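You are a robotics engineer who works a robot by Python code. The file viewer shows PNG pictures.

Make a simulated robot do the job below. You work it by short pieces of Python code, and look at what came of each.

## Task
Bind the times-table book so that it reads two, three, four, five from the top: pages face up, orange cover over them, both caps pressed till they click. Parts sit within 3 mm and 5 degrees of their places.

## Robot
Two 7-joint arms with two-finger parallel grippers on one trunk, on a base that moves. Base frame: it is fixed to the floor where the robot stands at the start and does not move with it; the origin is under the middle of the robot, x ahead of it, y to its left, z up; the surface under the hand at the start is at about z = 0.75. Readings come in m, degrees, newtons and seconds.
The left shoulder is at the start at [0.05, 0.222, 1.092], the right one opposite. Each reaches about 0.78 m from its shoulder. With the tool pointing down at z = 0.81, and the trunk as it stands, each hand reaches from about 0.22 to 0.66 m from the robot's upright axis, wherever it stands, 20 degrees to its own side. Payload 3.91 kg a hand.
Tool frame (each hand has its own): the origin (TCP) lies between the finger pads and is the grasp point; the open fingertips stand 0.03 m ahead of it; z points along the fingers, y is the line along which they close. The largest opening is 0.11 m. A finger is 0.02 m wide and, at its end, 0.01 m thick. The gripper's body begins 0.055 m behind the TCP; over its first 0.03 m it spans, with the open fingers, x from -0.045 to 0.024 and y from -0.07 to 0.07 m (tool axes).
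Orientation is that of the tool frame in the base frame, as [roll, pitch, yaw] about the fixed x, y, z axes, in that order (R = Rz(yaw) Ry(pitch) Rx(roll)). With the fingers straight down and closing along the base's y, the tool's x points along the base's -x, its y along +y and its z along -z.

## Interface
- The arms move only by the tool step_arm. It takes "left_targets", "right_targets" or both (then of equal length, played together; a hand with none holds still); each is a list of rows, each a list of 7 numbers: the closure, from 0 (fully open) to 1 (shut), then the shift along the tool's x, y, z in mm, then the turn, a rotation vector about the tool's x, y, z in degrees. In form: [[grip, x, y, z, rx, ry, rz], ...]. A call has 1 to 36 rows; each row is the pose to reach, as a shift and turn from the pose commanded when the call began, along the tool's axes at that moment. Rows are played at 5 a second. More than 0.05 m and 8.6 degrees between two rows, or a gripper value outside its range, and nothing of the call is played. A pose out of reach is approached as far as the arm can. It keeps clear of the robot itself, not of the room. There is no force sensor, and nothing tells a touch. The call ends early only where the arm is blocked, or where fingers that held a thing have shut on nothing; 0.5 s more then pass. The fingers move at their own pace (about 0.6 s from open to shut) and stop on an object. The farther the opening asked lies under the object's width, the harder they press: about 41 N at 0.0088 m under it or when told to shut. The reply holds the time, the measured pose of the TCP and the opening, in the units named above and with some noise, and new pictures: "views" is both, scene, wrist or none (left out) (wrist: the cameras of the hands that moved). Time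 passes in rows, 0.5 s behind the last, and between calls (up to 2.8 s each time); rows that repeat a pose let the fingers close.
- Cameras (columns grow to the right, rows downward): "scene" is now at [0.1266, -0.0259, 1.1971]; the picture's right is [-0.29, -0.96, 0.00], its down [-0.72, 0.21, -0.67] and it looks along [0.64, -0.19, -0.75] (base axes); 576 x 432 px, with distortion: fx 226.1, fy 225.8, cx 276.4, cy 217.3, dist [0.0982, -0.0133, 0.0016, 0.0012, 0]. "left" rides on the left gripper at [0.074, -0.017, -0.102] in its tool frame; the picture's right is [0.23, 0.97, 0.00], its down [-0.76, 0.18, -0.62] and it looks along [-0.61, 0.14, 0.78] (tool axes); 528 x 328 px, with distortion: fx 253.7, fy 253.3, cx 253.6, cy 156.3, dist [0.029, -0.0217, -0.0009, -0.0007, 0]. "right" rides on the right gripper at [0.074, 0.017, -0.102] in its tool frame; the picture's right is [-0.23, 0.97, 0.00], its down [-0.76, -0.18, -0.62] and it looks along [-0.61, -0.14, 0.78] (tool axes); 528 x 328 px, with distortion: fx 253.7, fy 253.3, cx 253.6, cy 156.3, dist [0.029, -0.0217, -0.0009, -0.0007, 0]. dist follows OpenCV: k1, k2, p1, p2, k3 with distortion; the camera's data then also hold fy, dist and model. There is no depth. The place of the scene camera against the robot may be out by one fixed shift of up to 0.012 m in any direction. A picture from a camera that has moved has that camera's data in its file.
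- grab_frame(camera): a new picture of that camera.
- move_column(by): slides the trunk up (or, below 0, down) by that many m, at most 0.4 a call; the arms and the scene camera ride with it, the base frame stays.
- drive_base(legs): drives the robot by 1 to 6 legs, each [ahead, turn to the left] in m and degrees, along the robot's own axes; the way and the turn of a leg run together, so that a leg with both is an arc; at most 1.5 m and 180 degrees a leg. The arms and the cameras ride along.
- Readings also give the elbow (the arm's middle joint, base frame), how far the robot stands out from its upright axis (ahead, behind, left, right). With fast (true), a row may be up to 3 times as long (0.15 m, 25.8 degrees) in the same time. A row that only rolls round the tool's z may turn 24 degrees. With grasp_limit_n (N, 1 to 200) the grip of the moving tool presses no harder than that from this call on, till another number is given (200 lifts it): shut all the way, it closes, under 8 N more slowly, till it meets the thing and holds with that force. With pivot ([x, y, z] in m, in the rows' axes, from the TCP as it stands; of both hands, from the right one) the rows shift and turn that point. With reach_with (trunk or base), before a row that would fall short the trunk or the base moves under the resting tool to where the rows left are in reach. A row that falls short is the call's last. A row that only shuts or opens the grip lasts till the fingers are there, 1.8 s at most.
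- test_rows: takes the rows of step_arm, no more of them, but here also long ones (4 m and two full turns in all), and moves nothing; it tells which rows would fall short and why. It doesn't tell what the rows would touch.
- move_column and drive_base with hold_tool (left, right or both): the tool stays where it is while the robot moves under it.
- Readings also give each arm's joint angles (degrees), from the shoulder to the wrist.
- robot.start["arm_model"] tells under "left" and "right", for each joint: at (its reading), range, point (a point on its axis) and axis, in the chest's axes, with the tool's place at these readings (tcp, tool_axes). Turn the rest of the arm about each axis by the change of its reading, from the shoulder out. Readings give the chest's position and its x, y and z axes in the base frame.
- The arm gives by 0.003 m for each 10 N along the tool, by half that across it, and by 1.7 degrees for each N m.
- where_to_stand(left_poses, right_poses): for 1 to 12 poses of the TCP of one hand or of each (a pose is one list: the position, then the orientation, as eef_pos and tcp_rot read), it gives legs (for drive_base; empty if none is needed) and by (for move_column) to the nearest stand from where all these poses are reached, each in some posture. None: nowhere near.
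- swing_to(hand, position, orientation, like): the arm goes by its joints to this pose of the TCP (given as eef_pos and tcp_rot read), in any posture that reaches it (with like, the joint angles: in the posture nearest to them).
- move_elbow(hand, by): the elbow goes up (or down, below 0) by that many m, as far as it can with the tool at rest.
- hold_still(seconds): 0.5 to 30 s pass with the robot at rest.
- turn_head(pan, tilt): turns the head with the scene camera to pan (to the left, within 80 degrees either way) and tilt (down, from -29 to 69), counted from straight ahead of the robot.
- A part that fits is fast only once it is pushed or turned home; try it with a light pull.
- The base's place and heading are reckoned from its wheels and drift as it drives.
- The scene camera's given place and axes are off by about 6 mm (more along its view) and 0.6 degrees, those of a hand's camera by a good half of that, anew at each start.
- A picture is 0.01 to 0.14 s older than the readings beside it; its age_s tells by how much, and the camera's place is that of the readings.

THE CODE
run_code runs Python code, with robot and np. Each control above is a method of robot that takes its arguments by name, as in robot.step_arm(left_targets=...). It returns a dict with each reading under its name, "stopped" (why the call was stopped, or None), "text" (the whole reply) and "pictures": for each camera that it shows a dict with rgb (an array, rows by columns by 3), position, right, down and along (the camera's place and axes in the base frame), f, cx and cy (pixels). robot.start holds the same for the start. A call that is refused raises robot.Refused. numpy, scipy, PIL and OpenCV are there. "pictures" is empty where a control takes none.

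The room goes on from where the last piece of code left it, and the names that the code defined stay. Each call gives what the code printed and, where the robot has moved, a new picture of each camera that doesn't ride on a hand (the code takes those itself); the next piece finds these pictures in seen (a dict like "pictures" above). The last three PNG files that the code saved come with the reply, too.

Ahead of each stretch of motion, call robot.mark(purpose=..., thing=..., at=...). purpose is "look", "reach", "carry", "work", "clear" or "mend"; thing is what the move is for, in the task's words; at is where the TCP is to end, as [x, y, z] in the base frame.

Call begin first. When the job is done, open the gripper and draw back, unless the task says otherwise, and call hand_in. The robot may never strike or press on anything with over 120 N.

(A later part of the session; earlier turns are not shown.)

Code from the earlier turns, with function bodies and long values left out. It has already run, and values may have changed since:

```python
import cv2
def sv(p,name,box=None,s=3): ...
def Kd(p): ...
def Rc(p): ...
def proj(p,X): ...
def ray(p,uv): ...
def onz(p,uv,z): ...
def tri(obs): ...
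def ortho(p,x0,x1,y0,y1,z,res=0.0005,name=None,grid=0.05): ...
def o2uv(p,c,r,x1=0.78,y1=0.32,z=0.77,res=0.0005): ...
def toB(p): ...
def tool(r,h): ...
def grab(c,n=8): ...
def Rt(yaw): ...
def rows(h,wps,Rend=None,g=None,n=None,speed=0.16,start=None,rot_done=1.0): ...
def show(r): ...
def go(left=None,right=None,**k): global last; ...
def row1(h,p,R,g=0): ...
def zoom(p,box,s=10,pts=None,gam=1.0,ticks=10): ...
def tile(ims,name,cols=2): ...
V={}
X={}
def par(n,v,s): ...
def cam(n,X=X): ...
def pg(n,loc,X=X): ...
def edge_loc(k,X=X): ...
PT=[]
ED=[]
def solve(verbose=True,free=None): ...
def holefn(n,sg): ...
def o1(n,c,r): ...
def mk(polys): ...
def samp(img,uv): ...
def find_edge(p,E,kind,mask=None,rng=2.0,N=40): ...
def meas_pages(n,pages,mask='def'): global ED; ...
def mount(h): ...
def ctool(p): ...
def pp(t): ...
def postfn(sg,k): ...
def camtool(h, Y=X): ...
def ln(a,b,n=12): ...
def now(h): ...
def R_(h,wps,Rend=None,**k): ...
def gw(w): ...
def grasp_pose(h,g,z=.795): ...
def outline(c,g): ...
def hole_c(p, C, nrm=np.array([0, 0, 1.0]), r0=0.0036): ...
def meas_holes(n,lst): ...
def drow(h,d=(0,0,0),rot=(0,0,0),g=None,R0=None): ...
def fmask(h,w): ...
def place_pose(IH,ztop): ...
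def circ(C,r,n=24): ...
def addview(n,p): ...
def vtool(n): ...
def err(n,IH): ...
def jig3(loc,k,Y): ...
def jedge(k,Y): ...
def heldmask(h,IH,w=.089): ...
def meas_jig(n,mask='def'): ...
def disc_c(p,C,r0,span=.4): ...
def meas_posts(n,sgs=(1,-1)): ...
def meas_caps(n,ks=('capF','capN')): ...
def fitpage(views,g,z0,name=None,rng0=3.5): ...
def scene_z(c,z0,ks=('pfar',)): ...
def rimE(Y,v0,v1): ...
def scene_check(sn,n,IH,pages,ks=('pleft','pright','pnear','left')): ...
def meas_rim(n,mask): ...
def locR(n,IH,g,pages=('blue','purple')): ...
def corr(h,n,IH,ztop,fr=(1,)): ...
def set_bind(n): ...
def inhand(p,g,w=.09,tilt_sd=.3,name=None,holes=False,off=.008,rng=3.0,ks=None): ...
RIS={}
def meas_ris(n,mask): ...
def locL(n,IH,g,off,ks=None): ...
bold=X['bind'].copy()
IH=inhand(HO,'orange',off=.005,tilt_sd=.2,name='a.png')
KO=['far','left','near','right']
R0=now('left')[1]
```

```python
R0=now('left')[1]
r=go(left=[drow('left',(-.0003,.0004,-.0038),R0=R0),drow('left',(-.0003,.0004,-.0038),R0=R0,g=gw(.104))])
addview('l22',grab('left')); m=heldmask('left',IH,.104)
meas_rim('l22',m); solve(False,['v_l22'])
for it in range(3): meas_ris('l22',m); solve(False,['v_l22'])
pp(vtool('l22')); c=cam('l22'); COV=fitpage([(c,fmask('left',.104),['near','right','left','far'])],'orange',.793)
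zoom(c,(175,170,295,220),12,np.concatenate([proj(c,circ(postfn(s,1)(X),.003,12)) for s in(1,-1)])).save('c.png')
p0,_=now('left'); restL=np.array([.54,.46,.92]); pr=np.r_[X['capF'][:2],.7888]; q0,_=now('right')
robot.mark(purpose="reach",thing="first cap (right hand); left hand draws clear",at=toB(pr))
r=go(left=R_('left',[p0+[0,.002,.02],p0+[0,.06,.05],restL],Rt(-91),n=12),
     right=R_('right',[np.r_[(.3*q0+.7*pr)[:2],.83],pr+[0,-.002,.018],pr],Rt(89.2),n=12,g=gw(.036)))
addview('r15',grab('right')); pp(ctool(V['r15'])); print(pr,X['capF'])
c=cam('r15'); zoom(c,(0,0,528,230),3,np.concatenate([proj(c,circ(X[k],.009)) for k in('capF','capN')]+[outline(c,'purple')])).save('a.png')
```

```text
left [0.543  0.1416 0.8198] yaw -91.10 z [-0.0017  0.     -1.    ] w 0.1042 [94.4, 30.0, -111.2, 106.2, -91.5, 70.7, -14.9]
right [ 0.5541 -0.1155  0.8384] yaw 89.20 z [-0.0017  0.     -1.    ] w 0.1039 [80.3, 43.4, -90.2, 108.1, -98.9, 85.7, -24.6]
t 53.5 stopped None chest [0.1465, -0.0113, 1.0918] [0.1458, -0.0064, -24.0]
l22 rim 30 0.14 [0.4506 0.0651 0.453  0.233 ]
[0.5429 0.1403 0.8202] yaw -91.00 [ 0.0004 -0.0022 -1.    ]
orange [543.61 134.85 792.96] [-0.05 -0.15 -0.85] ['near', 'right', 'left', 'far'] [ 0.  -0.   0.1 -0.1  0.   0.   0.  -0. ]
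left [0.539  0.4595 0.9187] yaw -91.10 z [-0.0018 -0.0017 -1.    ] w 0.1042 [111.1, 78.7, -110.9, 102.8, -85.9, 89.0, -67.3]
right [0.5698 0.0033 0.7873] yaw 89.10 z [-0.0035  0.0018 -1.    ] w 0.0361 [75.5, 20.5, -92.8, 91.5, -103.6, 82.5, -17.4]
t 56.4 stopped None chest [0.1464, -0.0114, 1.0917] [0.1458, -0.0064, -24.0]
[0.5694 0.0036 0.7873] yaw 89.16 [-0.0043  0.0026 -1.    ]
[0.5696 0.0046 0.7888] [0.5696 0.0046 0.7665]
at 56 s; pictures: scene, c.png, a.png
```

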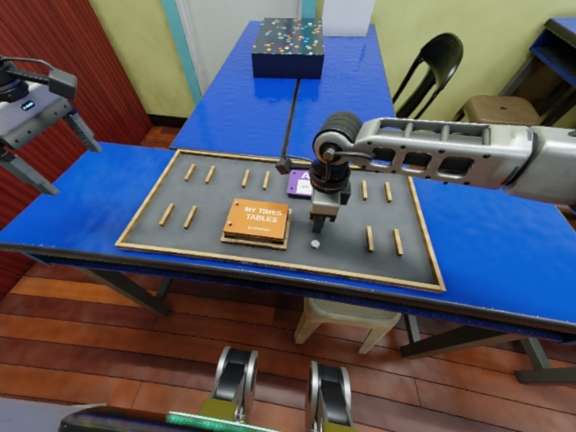

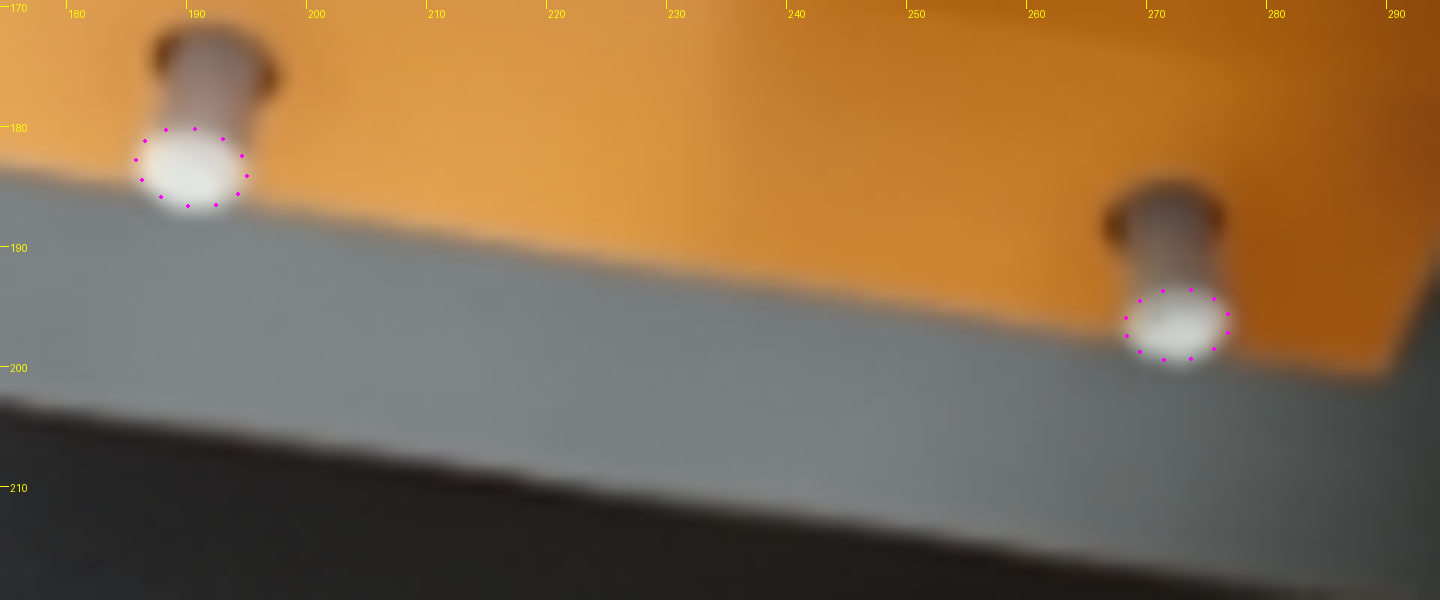

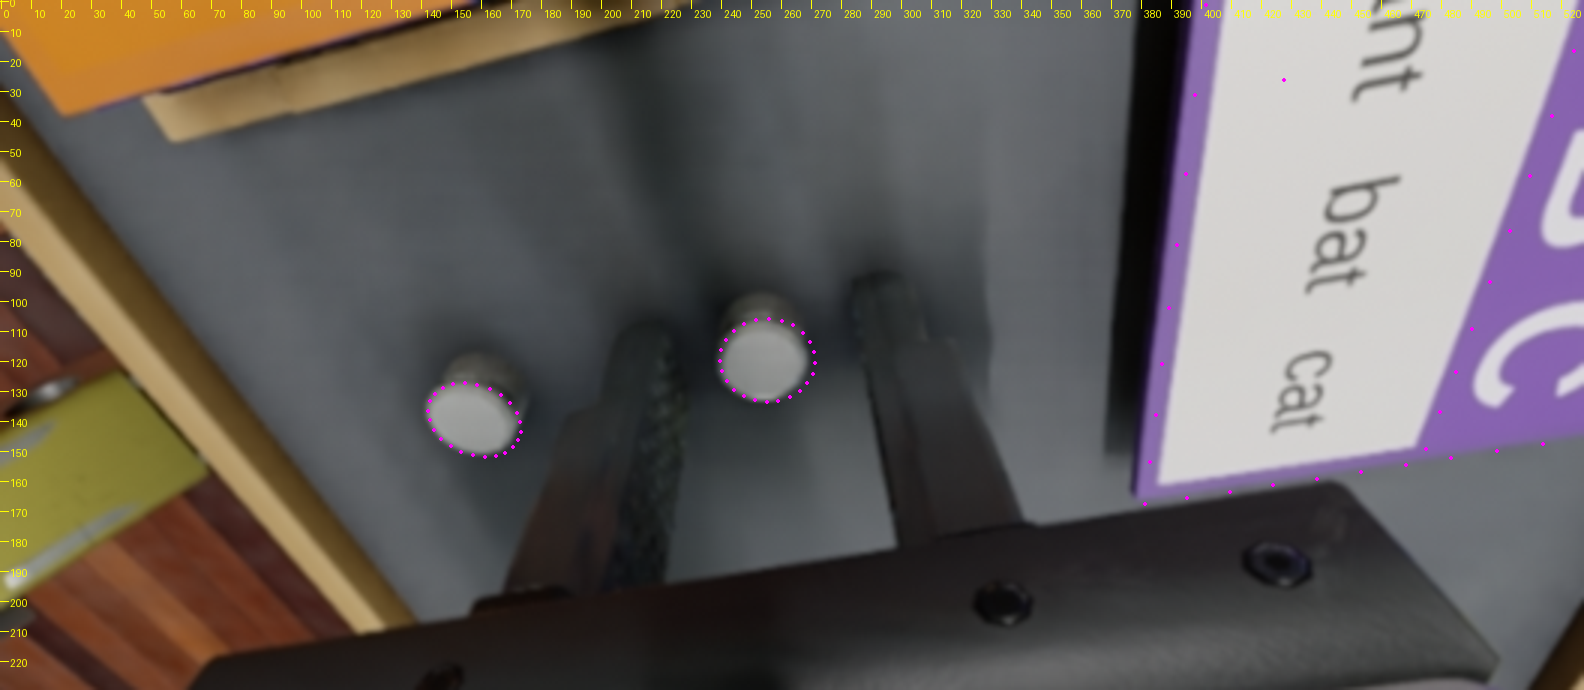

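```python
m=fmask('right',.036)
meas_caps('r15'); meas_rim('r15',m); solve(False,['v_r15'])
for it in range(3): meas_pages('r15',['purple'],m); meas_jig('r15',m); ED[:]=[e for e in ED if not(e[0]=='r15' and e[4] in('jig PnearR','jig Wnear'))]; solve(False,['v_r15','capF','capN','purple'])
print([e[4] for e in ED if e[0]=='r15']); t,R=vtool('r15'); pp((t,R)); print(X['capF'],X['capN'],'cap in tool',R.T@(X['capF']-t))
c=cam('r15'); pts=np.concatenate([proj(c,circ(X[k]-[0,0,z],.0088)) for k in('capF','capN') for z in(0,.012)])
tile([zoom(c,(130,85,310,160),9,pts,gam=.55),zoom(c,(130,85,310,160),9,gam=.55)],'a.png',1)
```

```text
r15 capF [253.6033 120.1693] r 8.40 e 0.37
r15 capN [156.6071 139.3794] r 8.52 e 0.33
r15 rim 35 0.14 [ 0.4515  0.0603  0.45   -0.0388]
['rim', 'purple pfar', 'purple pnear', 'purple pright', 'jig Wright', 'jig PrightN']
[0.5703 0.0039 0.7882] yaw 89.19 [-0.0019  0.0002 -1.    ]
[0.5696 0.0047 0.7667] [0.5095 0.0054 0.767 ] cap in tool [ 0.0008 -0.0007  0.0215]
at 56 s; pictures: a.png
```

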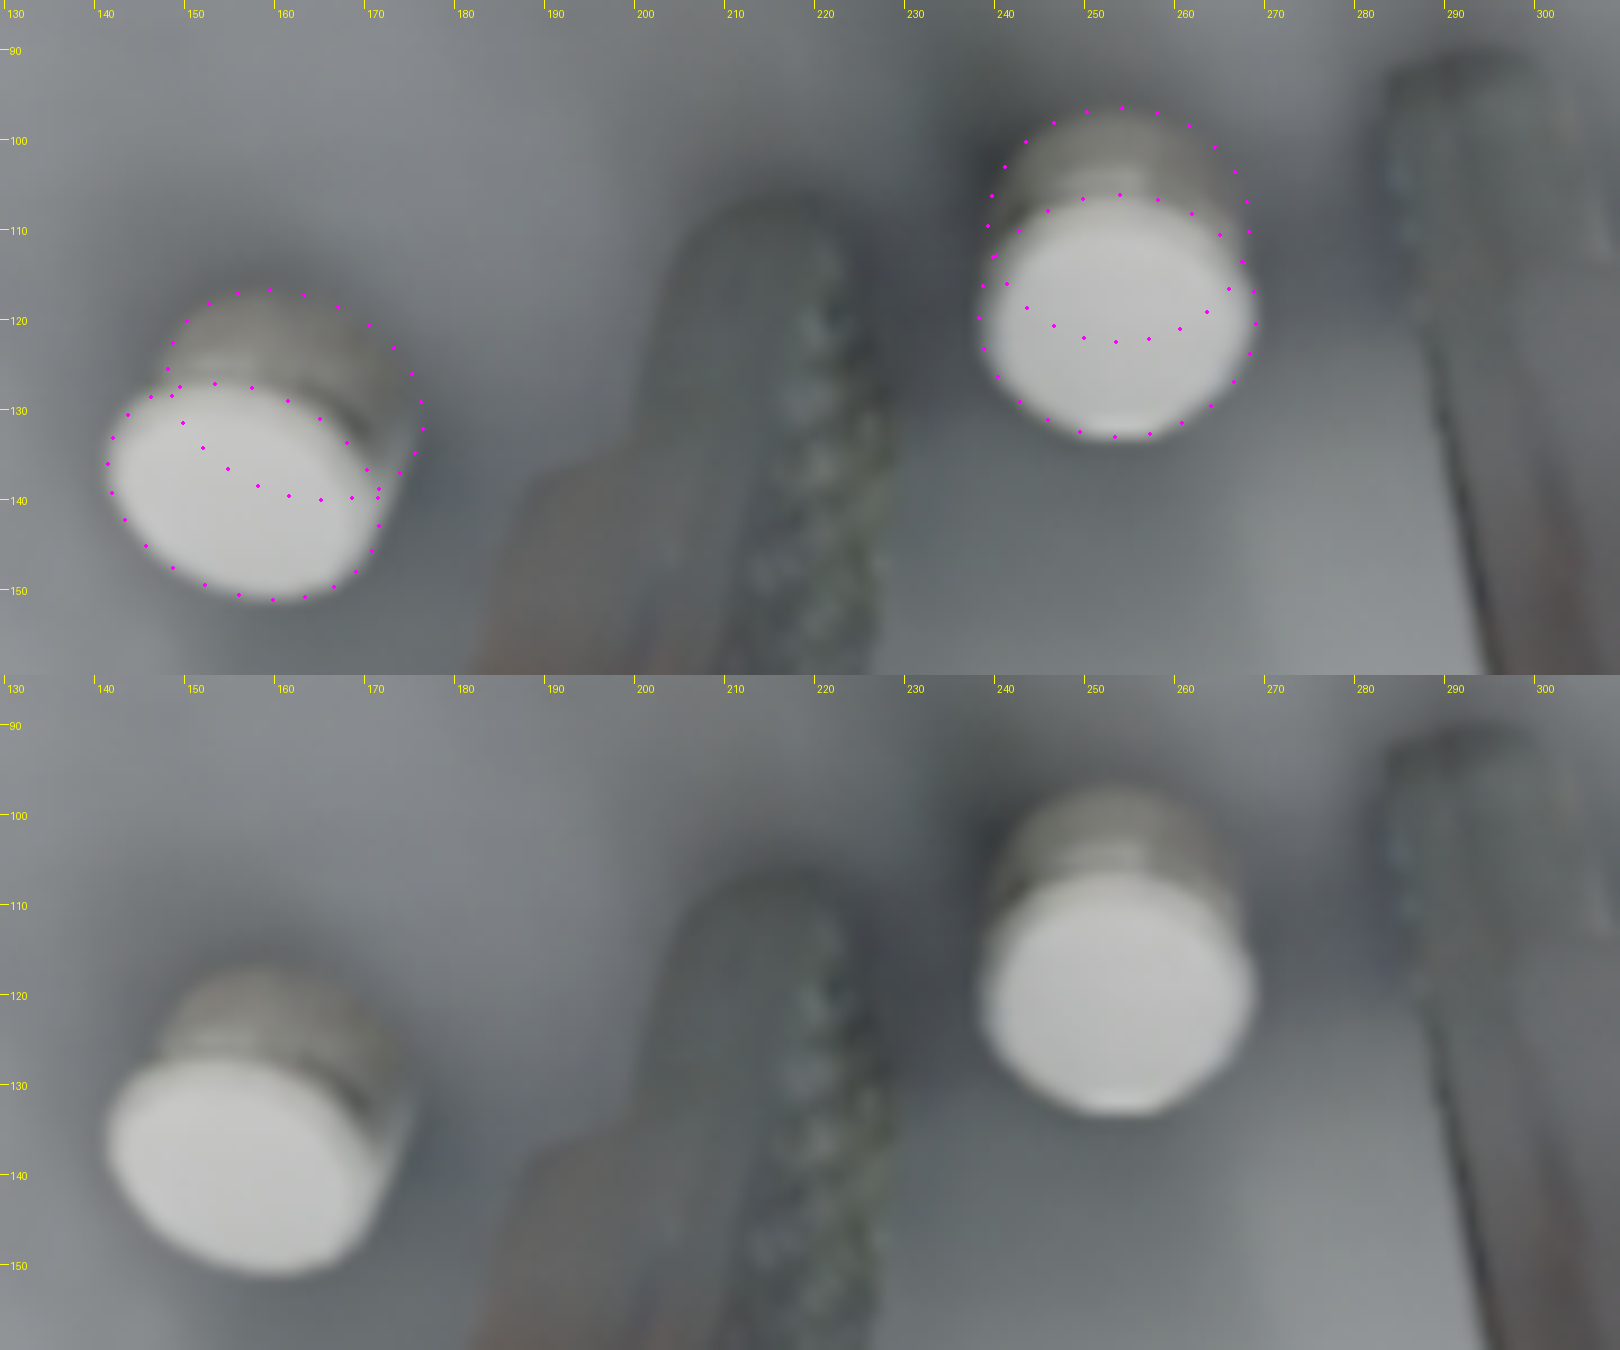

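```python
robot.mark(purpose="reach",thing="first cap",at=toB(pr))
r=go(right=[drow('right',(-.0004,.0005,0),g=gw(.024)),drow('right',(-.0004,.0005,0),g=1)],grasp_limit_n=45)
assert .013<r['right_gripper_width']<.02
addview('r16',grab('right')); m=fmask('right',.017)
meas_caps('r16',['capN']); meas_rim('r16',m); solve(False,['v_r16'])
for it in range(3): meas_pages('r16',['purple'],m); solve(False,['v_r16'])
def cap_in_hand(n,k):
    t,R=vtool(n); pp((t,R)); c=cam(n); uv,rr,e=disc_c(c,X[k],.009); C=onz(c,uv,X[k][2])[0]; q=R.T@(C-t); print('cap top',uv,rr,e,'in tool',q*1e3); return q,R.T@[0,0,1.]
CH,CU=cap_in_hand('r16','capF')
c=camtool('right'); zoom(V['r16'],(200,80,310,150),12,np.concatenate([proj(c,circ(CH+[0,0,z],.0088)) for z in(0,.012)]),gam=.55).save('a.png')
Rg=Rt(89.2); post=postfn(1,1)(X)[0]; pt=post+[0,-.016,.012+.007]-Rg@CH; p0,_=now('right'); d=pt-p0; print(pt)
robot.mark(purpose="carry",thing="first cap",at=toB(pt))
w=[p0+[0,0,.018],np.r_[(p0+.15*d)[:2],.838],np.r_[(p0+.5*d)[:2],.848],pt]
r=go(right=R_('right',w,Rg,n=10))
addview('r17',grab('right')); pp(ctool(V['r17'])); c=cam('r17')
zoom(c,(0,0,528,230),3,np.concatenate([proj(c,circ(postfn(s,1)(X),.003,12)) for s in(1,-1)]+[proj(c,ln(*E)) for E in RIS.values()])).save('b.png')
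```

```text
left [0.5392 0.4591 0.9188] yaw -91.10 z [-0.0017  0.     -1.    ] w 0.1042 [111.1, 78.6, -110.9, 102.9, -85.9, 88.9, -67.1]
right [0.5696 0.0038 0.7873] yaw 89.20 z [-0.0035  0.     -1.    ] w 0.0159 [75.5, 20.3, -92.8, 91.4, -103.7, 82.7, -17.3]
t 57.1 stopped None chest [0.1464, -0.0113, 1.0917] [0.1458, -0.0064, -24.0]
r16 capN [157.3441 139.7877] r 8.54 e 0.56
r16 rim 35 0.15 [ 0.4518  0.0914  0.4504 -0.038 ]
[0.5701 0.0043 0.7882] yaw 89.22 [-0.0014 -0.0024 -1.    ]
cap top [254.2981 120.5479] 0.008432358495635478 0.0006498732629960459 in tool [ 0.4108 -0.4445 21.4593]
[0.5726 0.1702 0.8411]
left [0.5384 0.4591 0.9193] yaw -91.10 z [-0.0017  0.     -1.    ] w 0.1042 [111.1, 78.6, -110.9, 102.9, -85.9, 88.9, -67.1]
right [0.57   0.1726 0.8422] yaw 89.70 z [ 0.0035 -0.0018 -1.    ] w 0.0159 [80.9, -11.1, -89.8, 63.5, -99.2, 87.8, -15.4]
t 59.6 stopped None chest [0.1465, -0.0114, 1.0917] [0.1458, -0.0064, -24.0]
[0.5703 0.1713 0.8418] yaw 89.69 [ 0.0023 -0.0015 -1.    ]
at 60 s; pictures: scene, a.png, b.png
```

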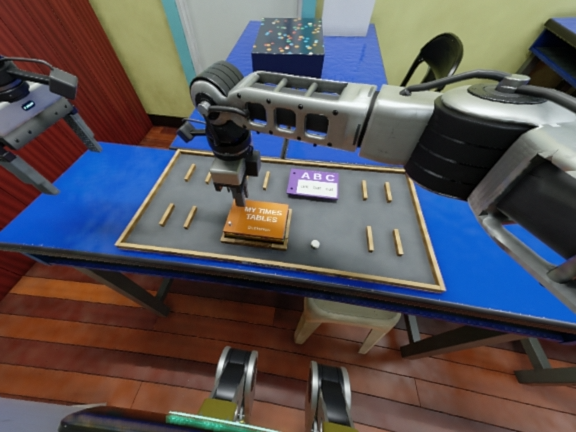

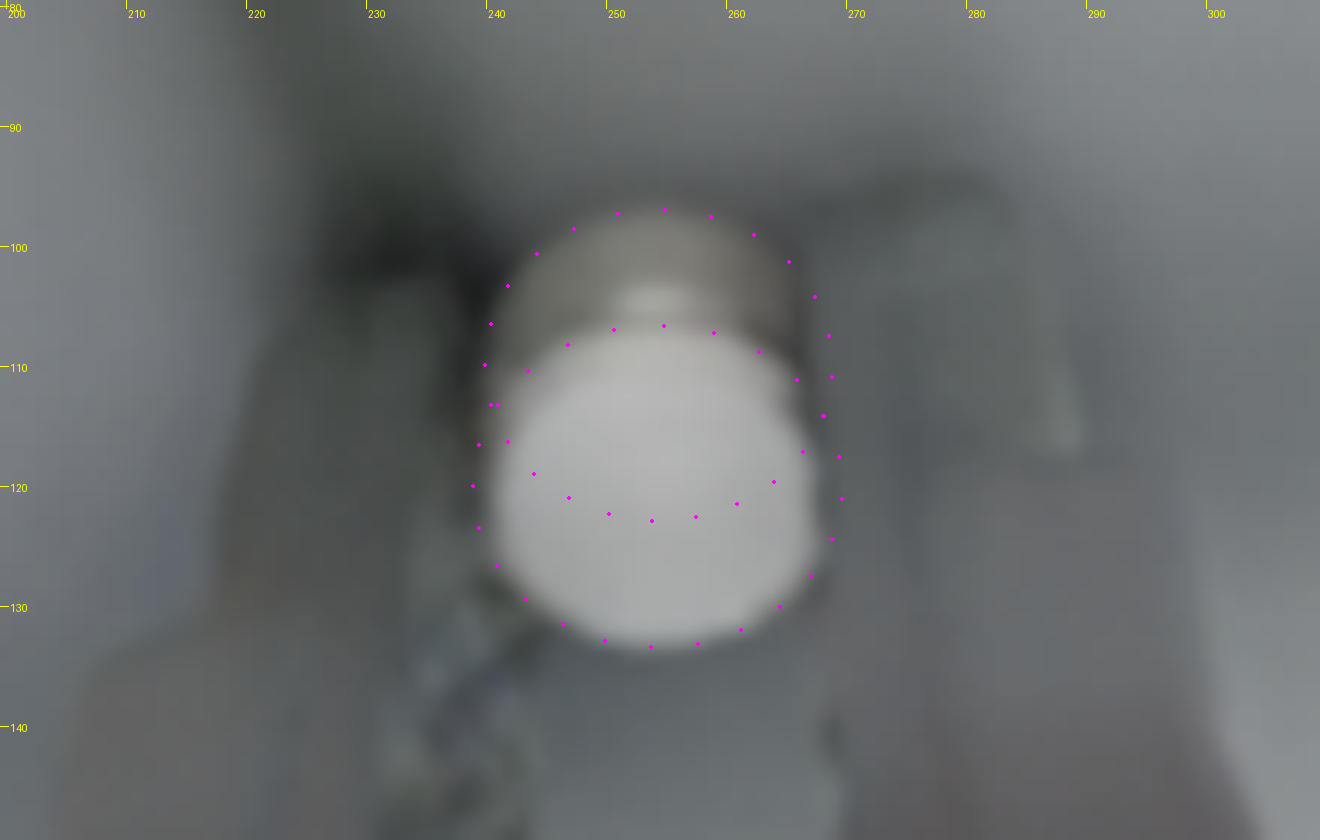

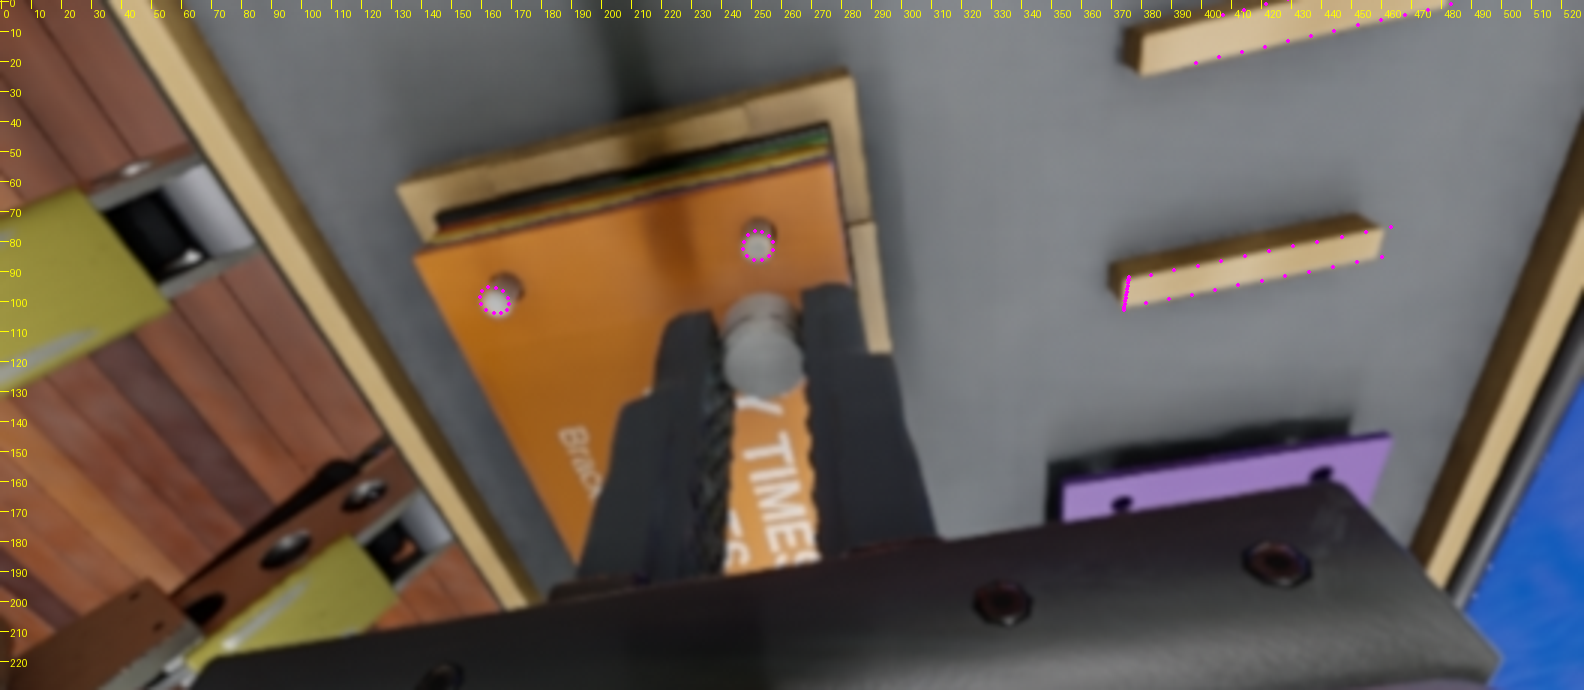

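```python
MC=fmask('right',.016)
COVE={}
def locC(n,posts=(),new=True,w=.016,landmarks=True):
    if new: addview(n,grab('right'))
    pp(ctool(V[n])); m=fmask('right',w).copy(); cv2.circle(m,(254,112),22,1,-1)
    PT[:]=[q for q in PT if q[0]!=n]
    meas_rim(n,m); solve(False,['v_'+n])
    for it in range(3):
        meas_ris(n,m); meas_jig(n,m); ED[:]=[e for e in ED if not(e[0]==n and e[4] in('jig PnearR','jig Wnear','jig PnearL','jig Wright','jig PrightN','jig PrightF','jig PfarR'))]; solve(False,['v_'+n])
    print([e[4] for e in ED if e[0]==n]); t,R=vtool(n); pp((t,R)); c=cam(n); out={}
    for sg in posts:
        uv,rr,e=disc_c(c,postfn(sg,1)(X),.003,.6); out[sg]=onz(c,uv,X['zb'][1])[0]; print('post seen - model',sg,np.round((out[sg]-postfn(sg,1)(X)[0])[:2]*1e3,2),round(rr*1e3,2),round(e*1e3,2))
    return out
PS=locC('r17',(1,-1),new=False); print(np.linalg.norm(PS[1]-PS[-1]))
t,R=vtool('r17'); print('post - cap bottom',(PS[1]-(t+R@(CH+[0,0,.012])))*1e3)
c=camtool('right'); zoom(V['r17'],(200,65,310,150),12,np.concatenate([proj(c,circ(CH+[0,0,z],.0088)) for z in(0,.012)]+[proj(cam('r17'),circ(PS[1],.003))]),gam=.8).save('a.png')
```

```text
[0.5703 0.1713 0.8418] yaw 89.69 [ 0.0023 -0.0015 -1.    ]
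r17 rim 54 0.11 [0.4533 0.2479 0.4513 0.0826]
['rim', 'ris A1', 'ris A2', 'ris B1', 'jig PfarL']
[0.5707 0.1718 0.8426] yaw 89.72 [ 0.0036 -0.0022 -1.    ]
post seen - model 1 [ 0.1  -0.32] 2.86 0.15
post seen - model -1 [ 0.06 -0.78] 2.91 0.16
0.056004764735640415
post - cap bottom [ 1.9127 14.2039 -8.522 ]
at 60 s; pictures: a.png
```

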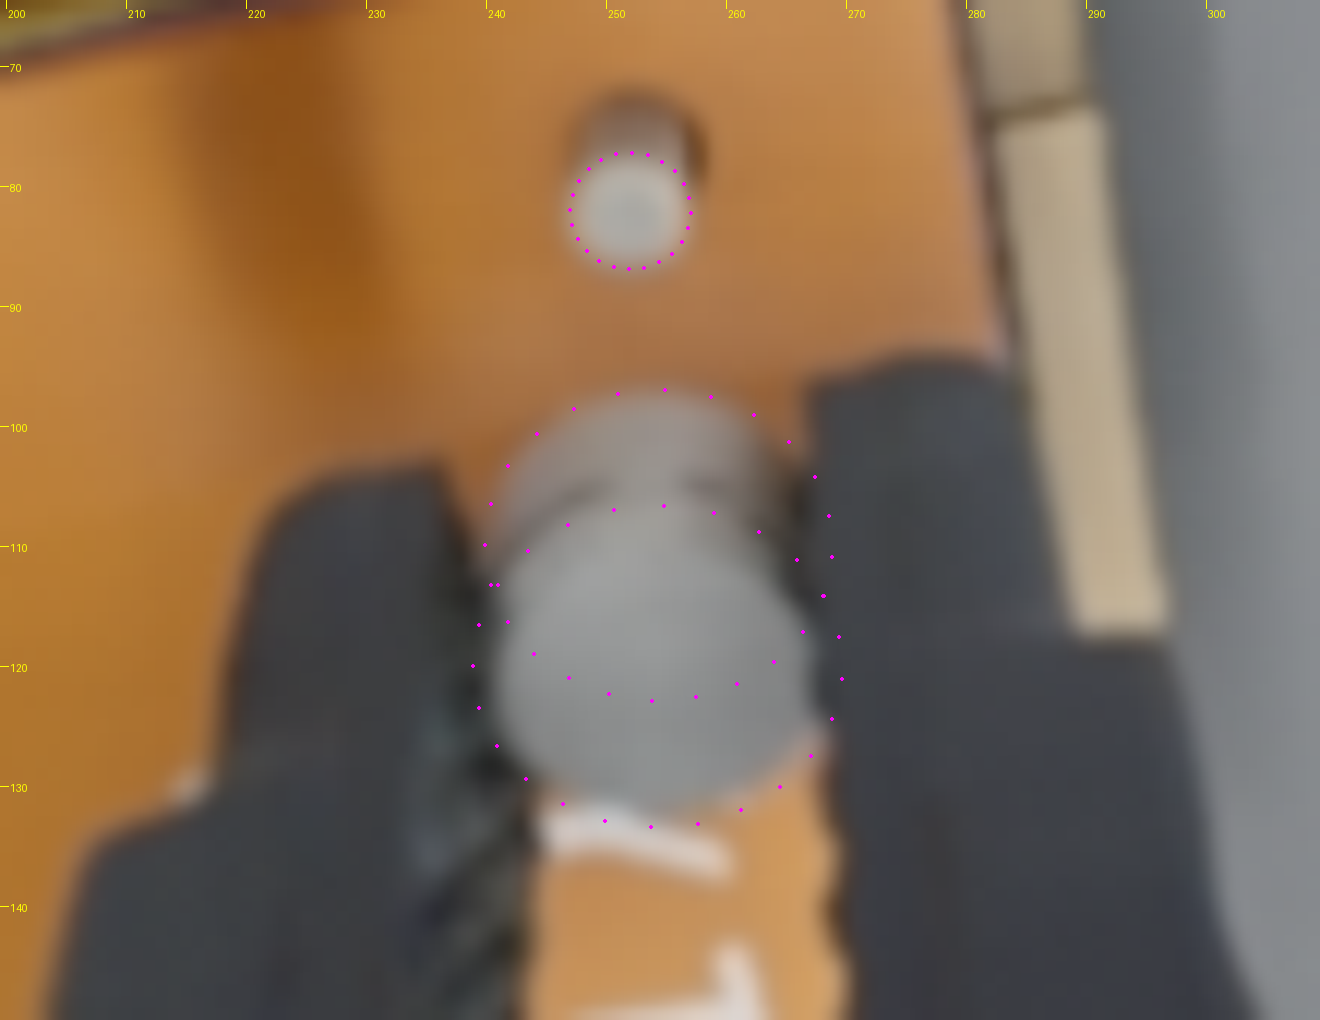

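```python
CH=CH+[0.0001,-.0002,0]
robot.mark(purpose="carry",thing="first cap",at=toB([.5727,.186,.8265]))
d=np.array([.002,.0141,-.0072]); R0=now('right')[1]
r=go(right=[drow('right',d*[a,a,b],R0=R0) for a,b in [(.55,.2),(.95,.55),(1,1)]])
def cap_err(n,target,ref=None):
    t,R=vtool(n); e=target-(t+R@(CH+[0,0,.012])); print('post - cap bottom',np.round(e*1e3,2),'cap top z',(t+R@CH)[2])
    c=camtool('right'); zoom(V[n],(140,55,320,155),8,np.concatenate([proj(c,circ(CH+[0,0,z],.0088)) for z in(0,.012)]+[proj(cam(n),circ(target,.003,12))]),gam=.8).save('a.png'); return e
q=locC('r18',(-1,)); print('near post vs before',(q[-1]-PS[-1])*1e3); cap_err('r18',PS[1])
```

```text
left [0.5384 0.4592 0.9193] yaw -91.10 z [-0.0017  0.     -1.    ] w 0.1042 [111.1, 78.6, -110.9, 102.9, -85.9, 88.9, -67.1]
right [0.5731 0.1847 0.8344] yaw 89.70 z [ 0.0035 -0.0018 -1.    ] w 0.0159 [80.2, -14.5, -90.3, 58.1, -99.4, 86.9, -17.2]
t 60.5 stopped None chest [0.1465, -0.0114, 1.0917] [0.1458, -0.0064, -24.0]
[0.5728 0.1847 0.8351] yaw 89.67 [ 0.0027 -0.0024 -1.    ]
r18 rim 58 0.18 [0.4528 0.2641 0.4506 0.0961]
['rim', 'ris A1', 'ris A2', 'ris B1', 'ris B2', 'jig PfarL']
[0.5735 0.1857 0.8354] yaw 89.74 [ 0.0045 -0.0028 -1.    ]
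post seen - model -1 [-0.09 -0.84] 2.95 0.58
near post vs before [-0.1555 -0.055   0.    ]
post - cap bottom [-0.71  0.23 -1.31] cap top z 0.8139647555498293
at 60 s; pictures: scene, a.png
```

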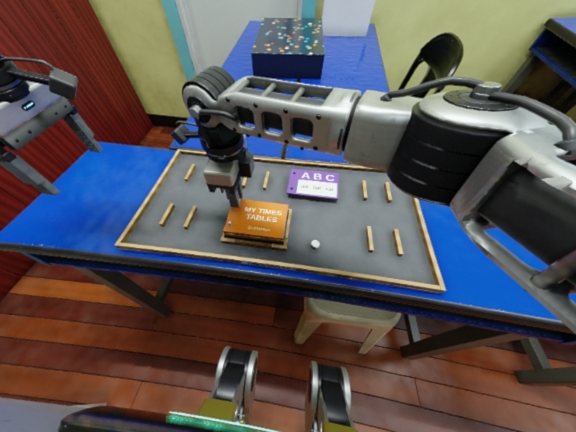

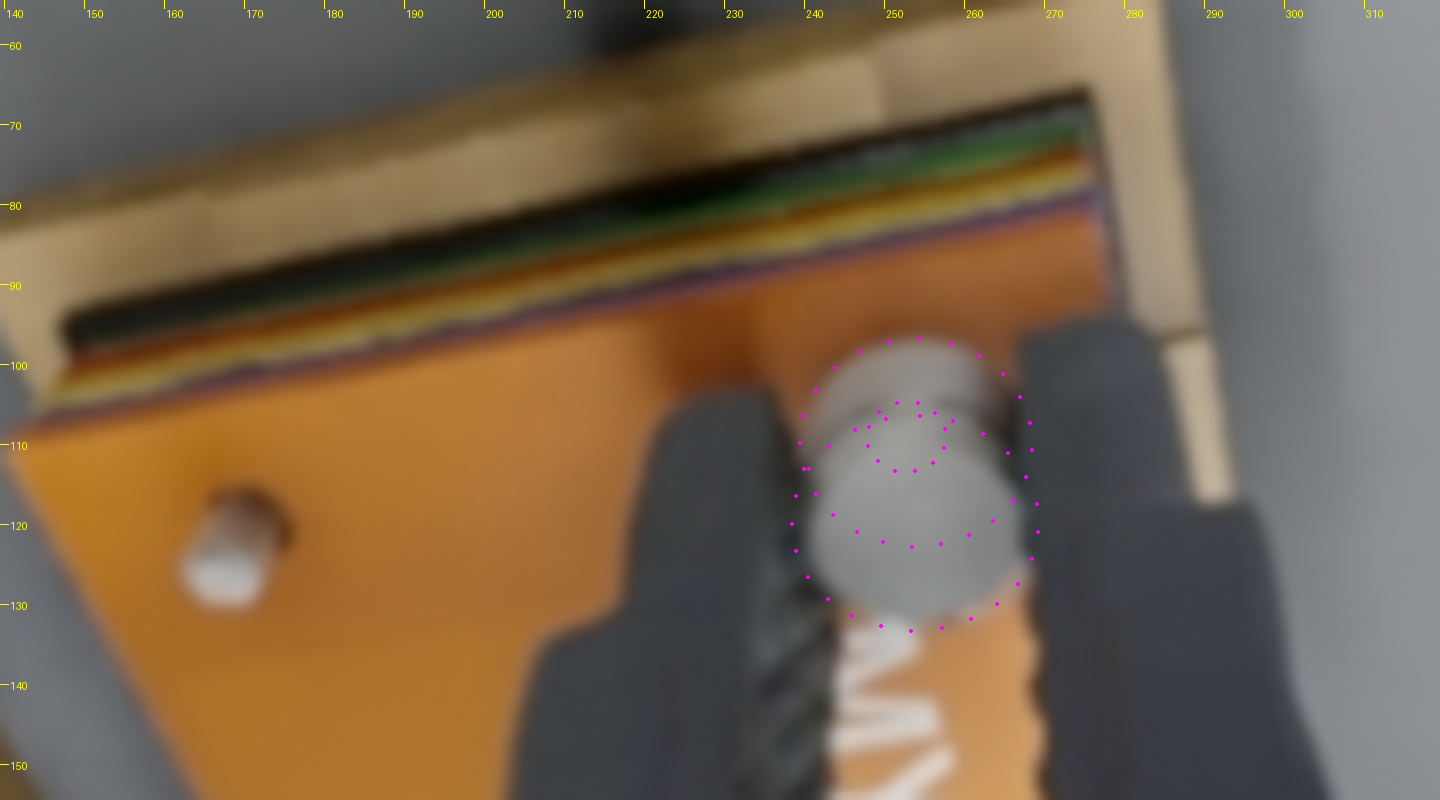

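```python
R0=now('right')[1]
r=go(right=[drow('right',(-.0006,.0002,-z),R0=R0) for z in(.0005,.0025,.0055)])
q=locC('r19',(-1,)); print('near post vs before',(q[-1]-PS[-1])*1e3); cap_err('r19',PS[1])
```

```text
left [0.5384 0.4592 0.9192] yaw -91.10 z [-0.0017  0.     -1.    ] w 0.1042 [111.1, 78.6, -110.9, 102.9, -85.9, 88.9, -67.1]
right [0.5719 0.1841 0.829 ] yaw 89.70 z [ 0.0035 -0.0018 -1.    ] w 0.0159 [79.6, -14.5, -90.7, 58.1, -99.7, 86.3, -17.2]
t 61.3 stopped None chest [0.1465, -0.0114, 1.0917] [0.1457, -0.0064, -24.0]
[0.5721 0.1861 0.8277] yaw 89.72 [ 0.0033 -0.0005 -1.    ]
r19 rim 54 0.17 [0.4541 0.2653 0.4524 0.1055]
['rim', 'ris A1', 'ris A2', 'ris B1', 'ris B2', 'jig PfarL']
[0.5726 0.1854 0.8296] yaw 89.76 [ 0.005  -0.0024 -1.    ]
post seen - model -1 [-0.04 -0.79] 2.94 0.26
near post vs before [-0.102  -0.0044  0.    ]
post - cap bottom [0.13 0.48 4.55] cap top z 0.8081024518225692
at 61 s; pictures: scene, a.png
```

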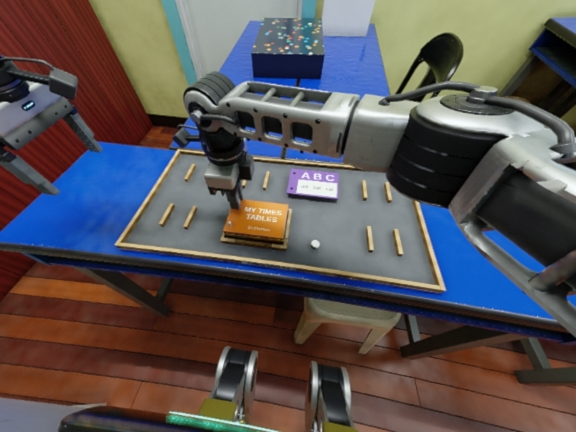

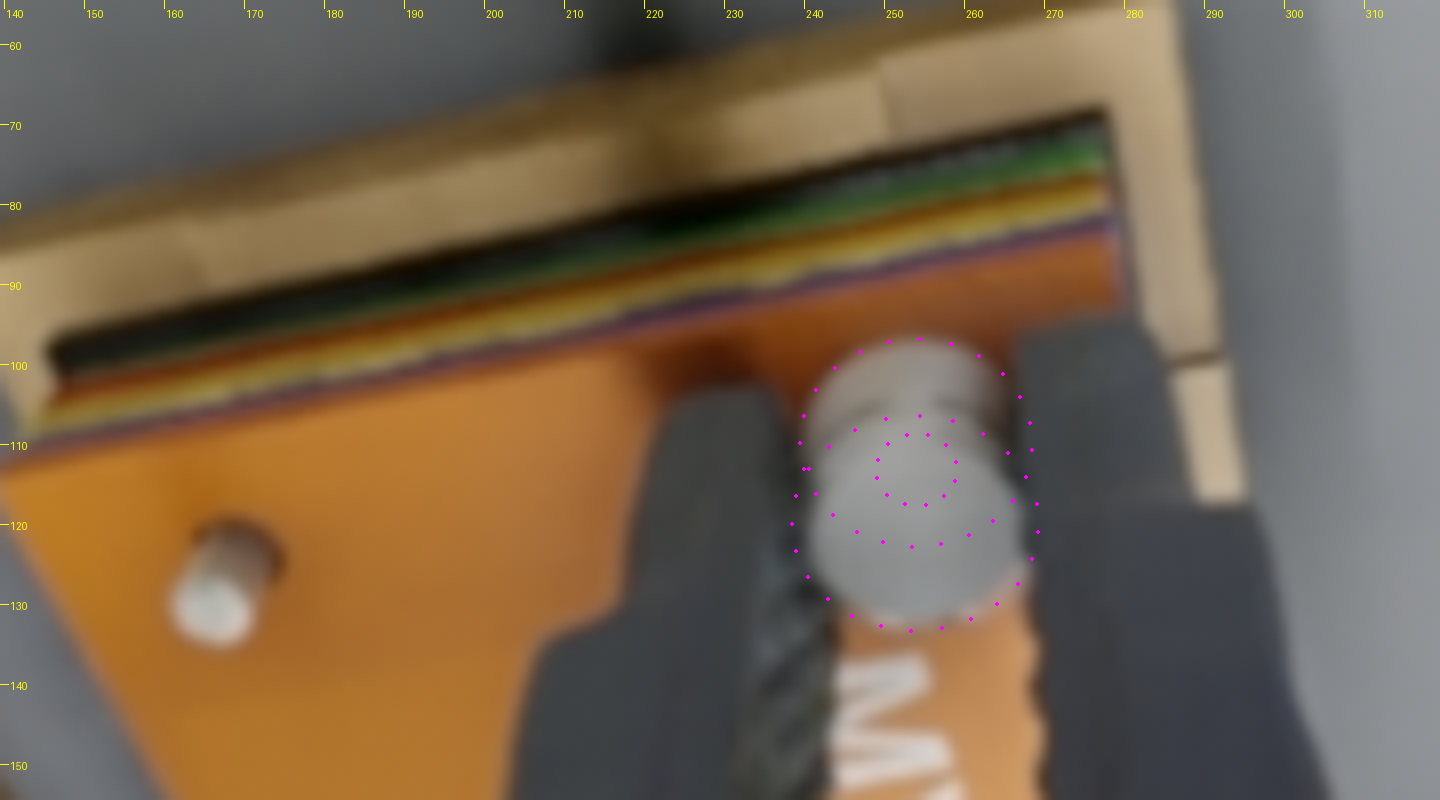

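```python
robot.mark(purpose="work",thing="first cap: press till it clicks",at=toB([.5726,.1857,.8263]))
R0=now('right')[1]
r=go(right=[drow('right',(0,.0003,-z),R0=R0) for z in(.002,.005,.008,.0115)]); print(r['text'][:200])
q=locC('r20',(-1,)); print('near post vs before',(q[-1]-PS[-1])*1e3); cap_err('r20',PS[1])
```

```text
left [0.5366 0.458  0.9189] yaw -91.10 z [-0.  0. -1.] w 0.1042 [111.1, 78.6, -111.0, 102.9, -86.0, 88.9, -67.1]
right [0.5714 0.185  0.8244] yaw 89.70 z [ 0.0035 -0.0018 -1.    ] w 0.0159 [79.1, -14.8, -91.1, 57.2, -99.9, 85.8, -17.7]
t 62.4 stopped None chest [0.1456, -0.0116, 1.0911] [0.1457, -0.0065, -24.0]
time_s: 62.4
left_eef_pos: [0.6747, 0.206, 0.9189]
left_tcp_rot: [180.0, 0.0, -114.6]
left_gripper_width: 0.1042
left_joint angles: [111.1, 78.6, -111.0, 102.9, -86.0, 88.9, -67.1]
left_elbow: [0.4669
[0.5731 0.1852 0.8244] yaw 89.79 [ 0.0023 -0.0009 -1.    ]
r20 rim 49 0.11 [0.4544 0.2644 0.4528 0.1074]
['rim', 'ris A1', 'ris A2', 'ris B1', 'ris B2', 'jig PfarL']
[0.5724 0.1852 0.8252] yaw 89.83 [ 0.0041 -0.0024 -1.    ]
post seen - model -1 [ 0.26 -0.39] 2.82 0.2
near post vs before [0.1956 0.3908 0.    ]
post - cap bottom [0.34 0.68 8.96] cap top z 0.8036943045101722
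at 62 s; pictures: scene, a.png
```

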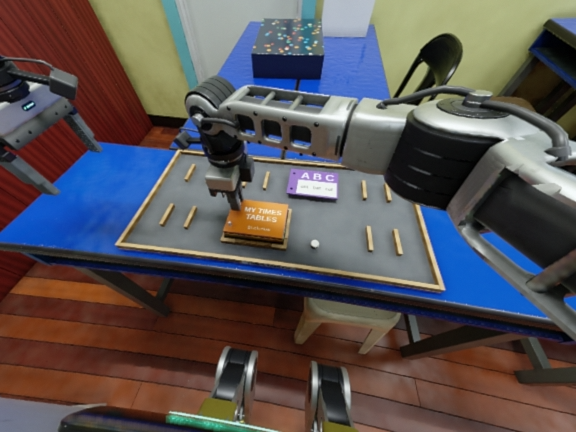

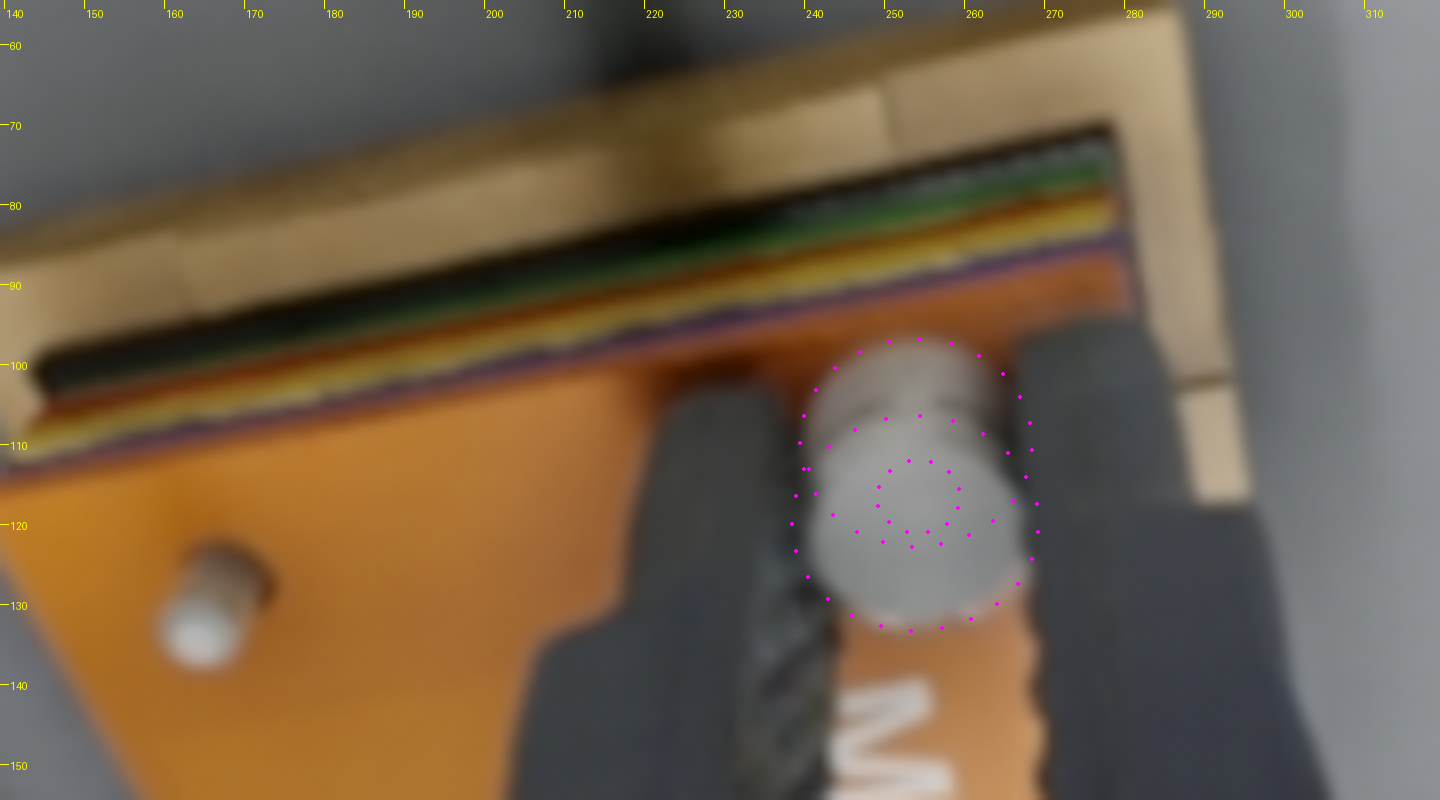

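```python
robot.mark(purpose="work",thing="first cap: light pull to check that it holds",at=toB([.5726,.1857,.8285]))
R0=now('right')[1]
r=go(right=[drow('right',(0,0,z),R0=R0) for z in(.005,.0085,.0106)])
q=locC('r21',(-1,)); print('near post vs before',(q[-1]-PS[-1])*1e3); cap_err('r21',PS[1])
tile([zoom(V[n],(135,60,305,120),9,gam=.7) for n in('r19','r20','r21')],'b.png',1)
```

```text
left [0.5401 0.4577 0.9192] yaw -91.10 z [-0.0017  0.     -1.    ] w 0.1042 [111.1, 78.6, -110.9, 102.9, -85.9, 89.0, -67.1]
right [0.5723 0.185  0.8257] yaw 89.80 z [-0.0017  0.     -1.    ] w 0.0159 [79.4, -14.5, -90.9, 57.9, -99.7, 86.0, -17.4]
t 63.4 stopped None chest [0.1467, -0.0112, 1.0914] [0.1458, -0.0064, -24.0]
[0.5728 0.1853 0.8269] yaw 89.70 [-0.0003  0.0009 -1.    ]
r21 rim 53 0.18 [0.4535 0.2643 0.4516 0.1046]
['rim', 'ris A1', 'ris A2', 'ris B1', 'ris B2', 'jig PfarL']
[0.5725 0.1855 0.8268] yaw 89.76 [ 0.0015  0.0001 -1.    ]
post seen - model -1 [-0.49 -1.08] 2.72 0.28
near post vs before [-0.5492 -0.2926  0.    ]
post - cap bottom [0.37 0.35 7.3 ] cap top z 0.8053515785233707
at 63 s; pictures: scene, a.png, b.png
```

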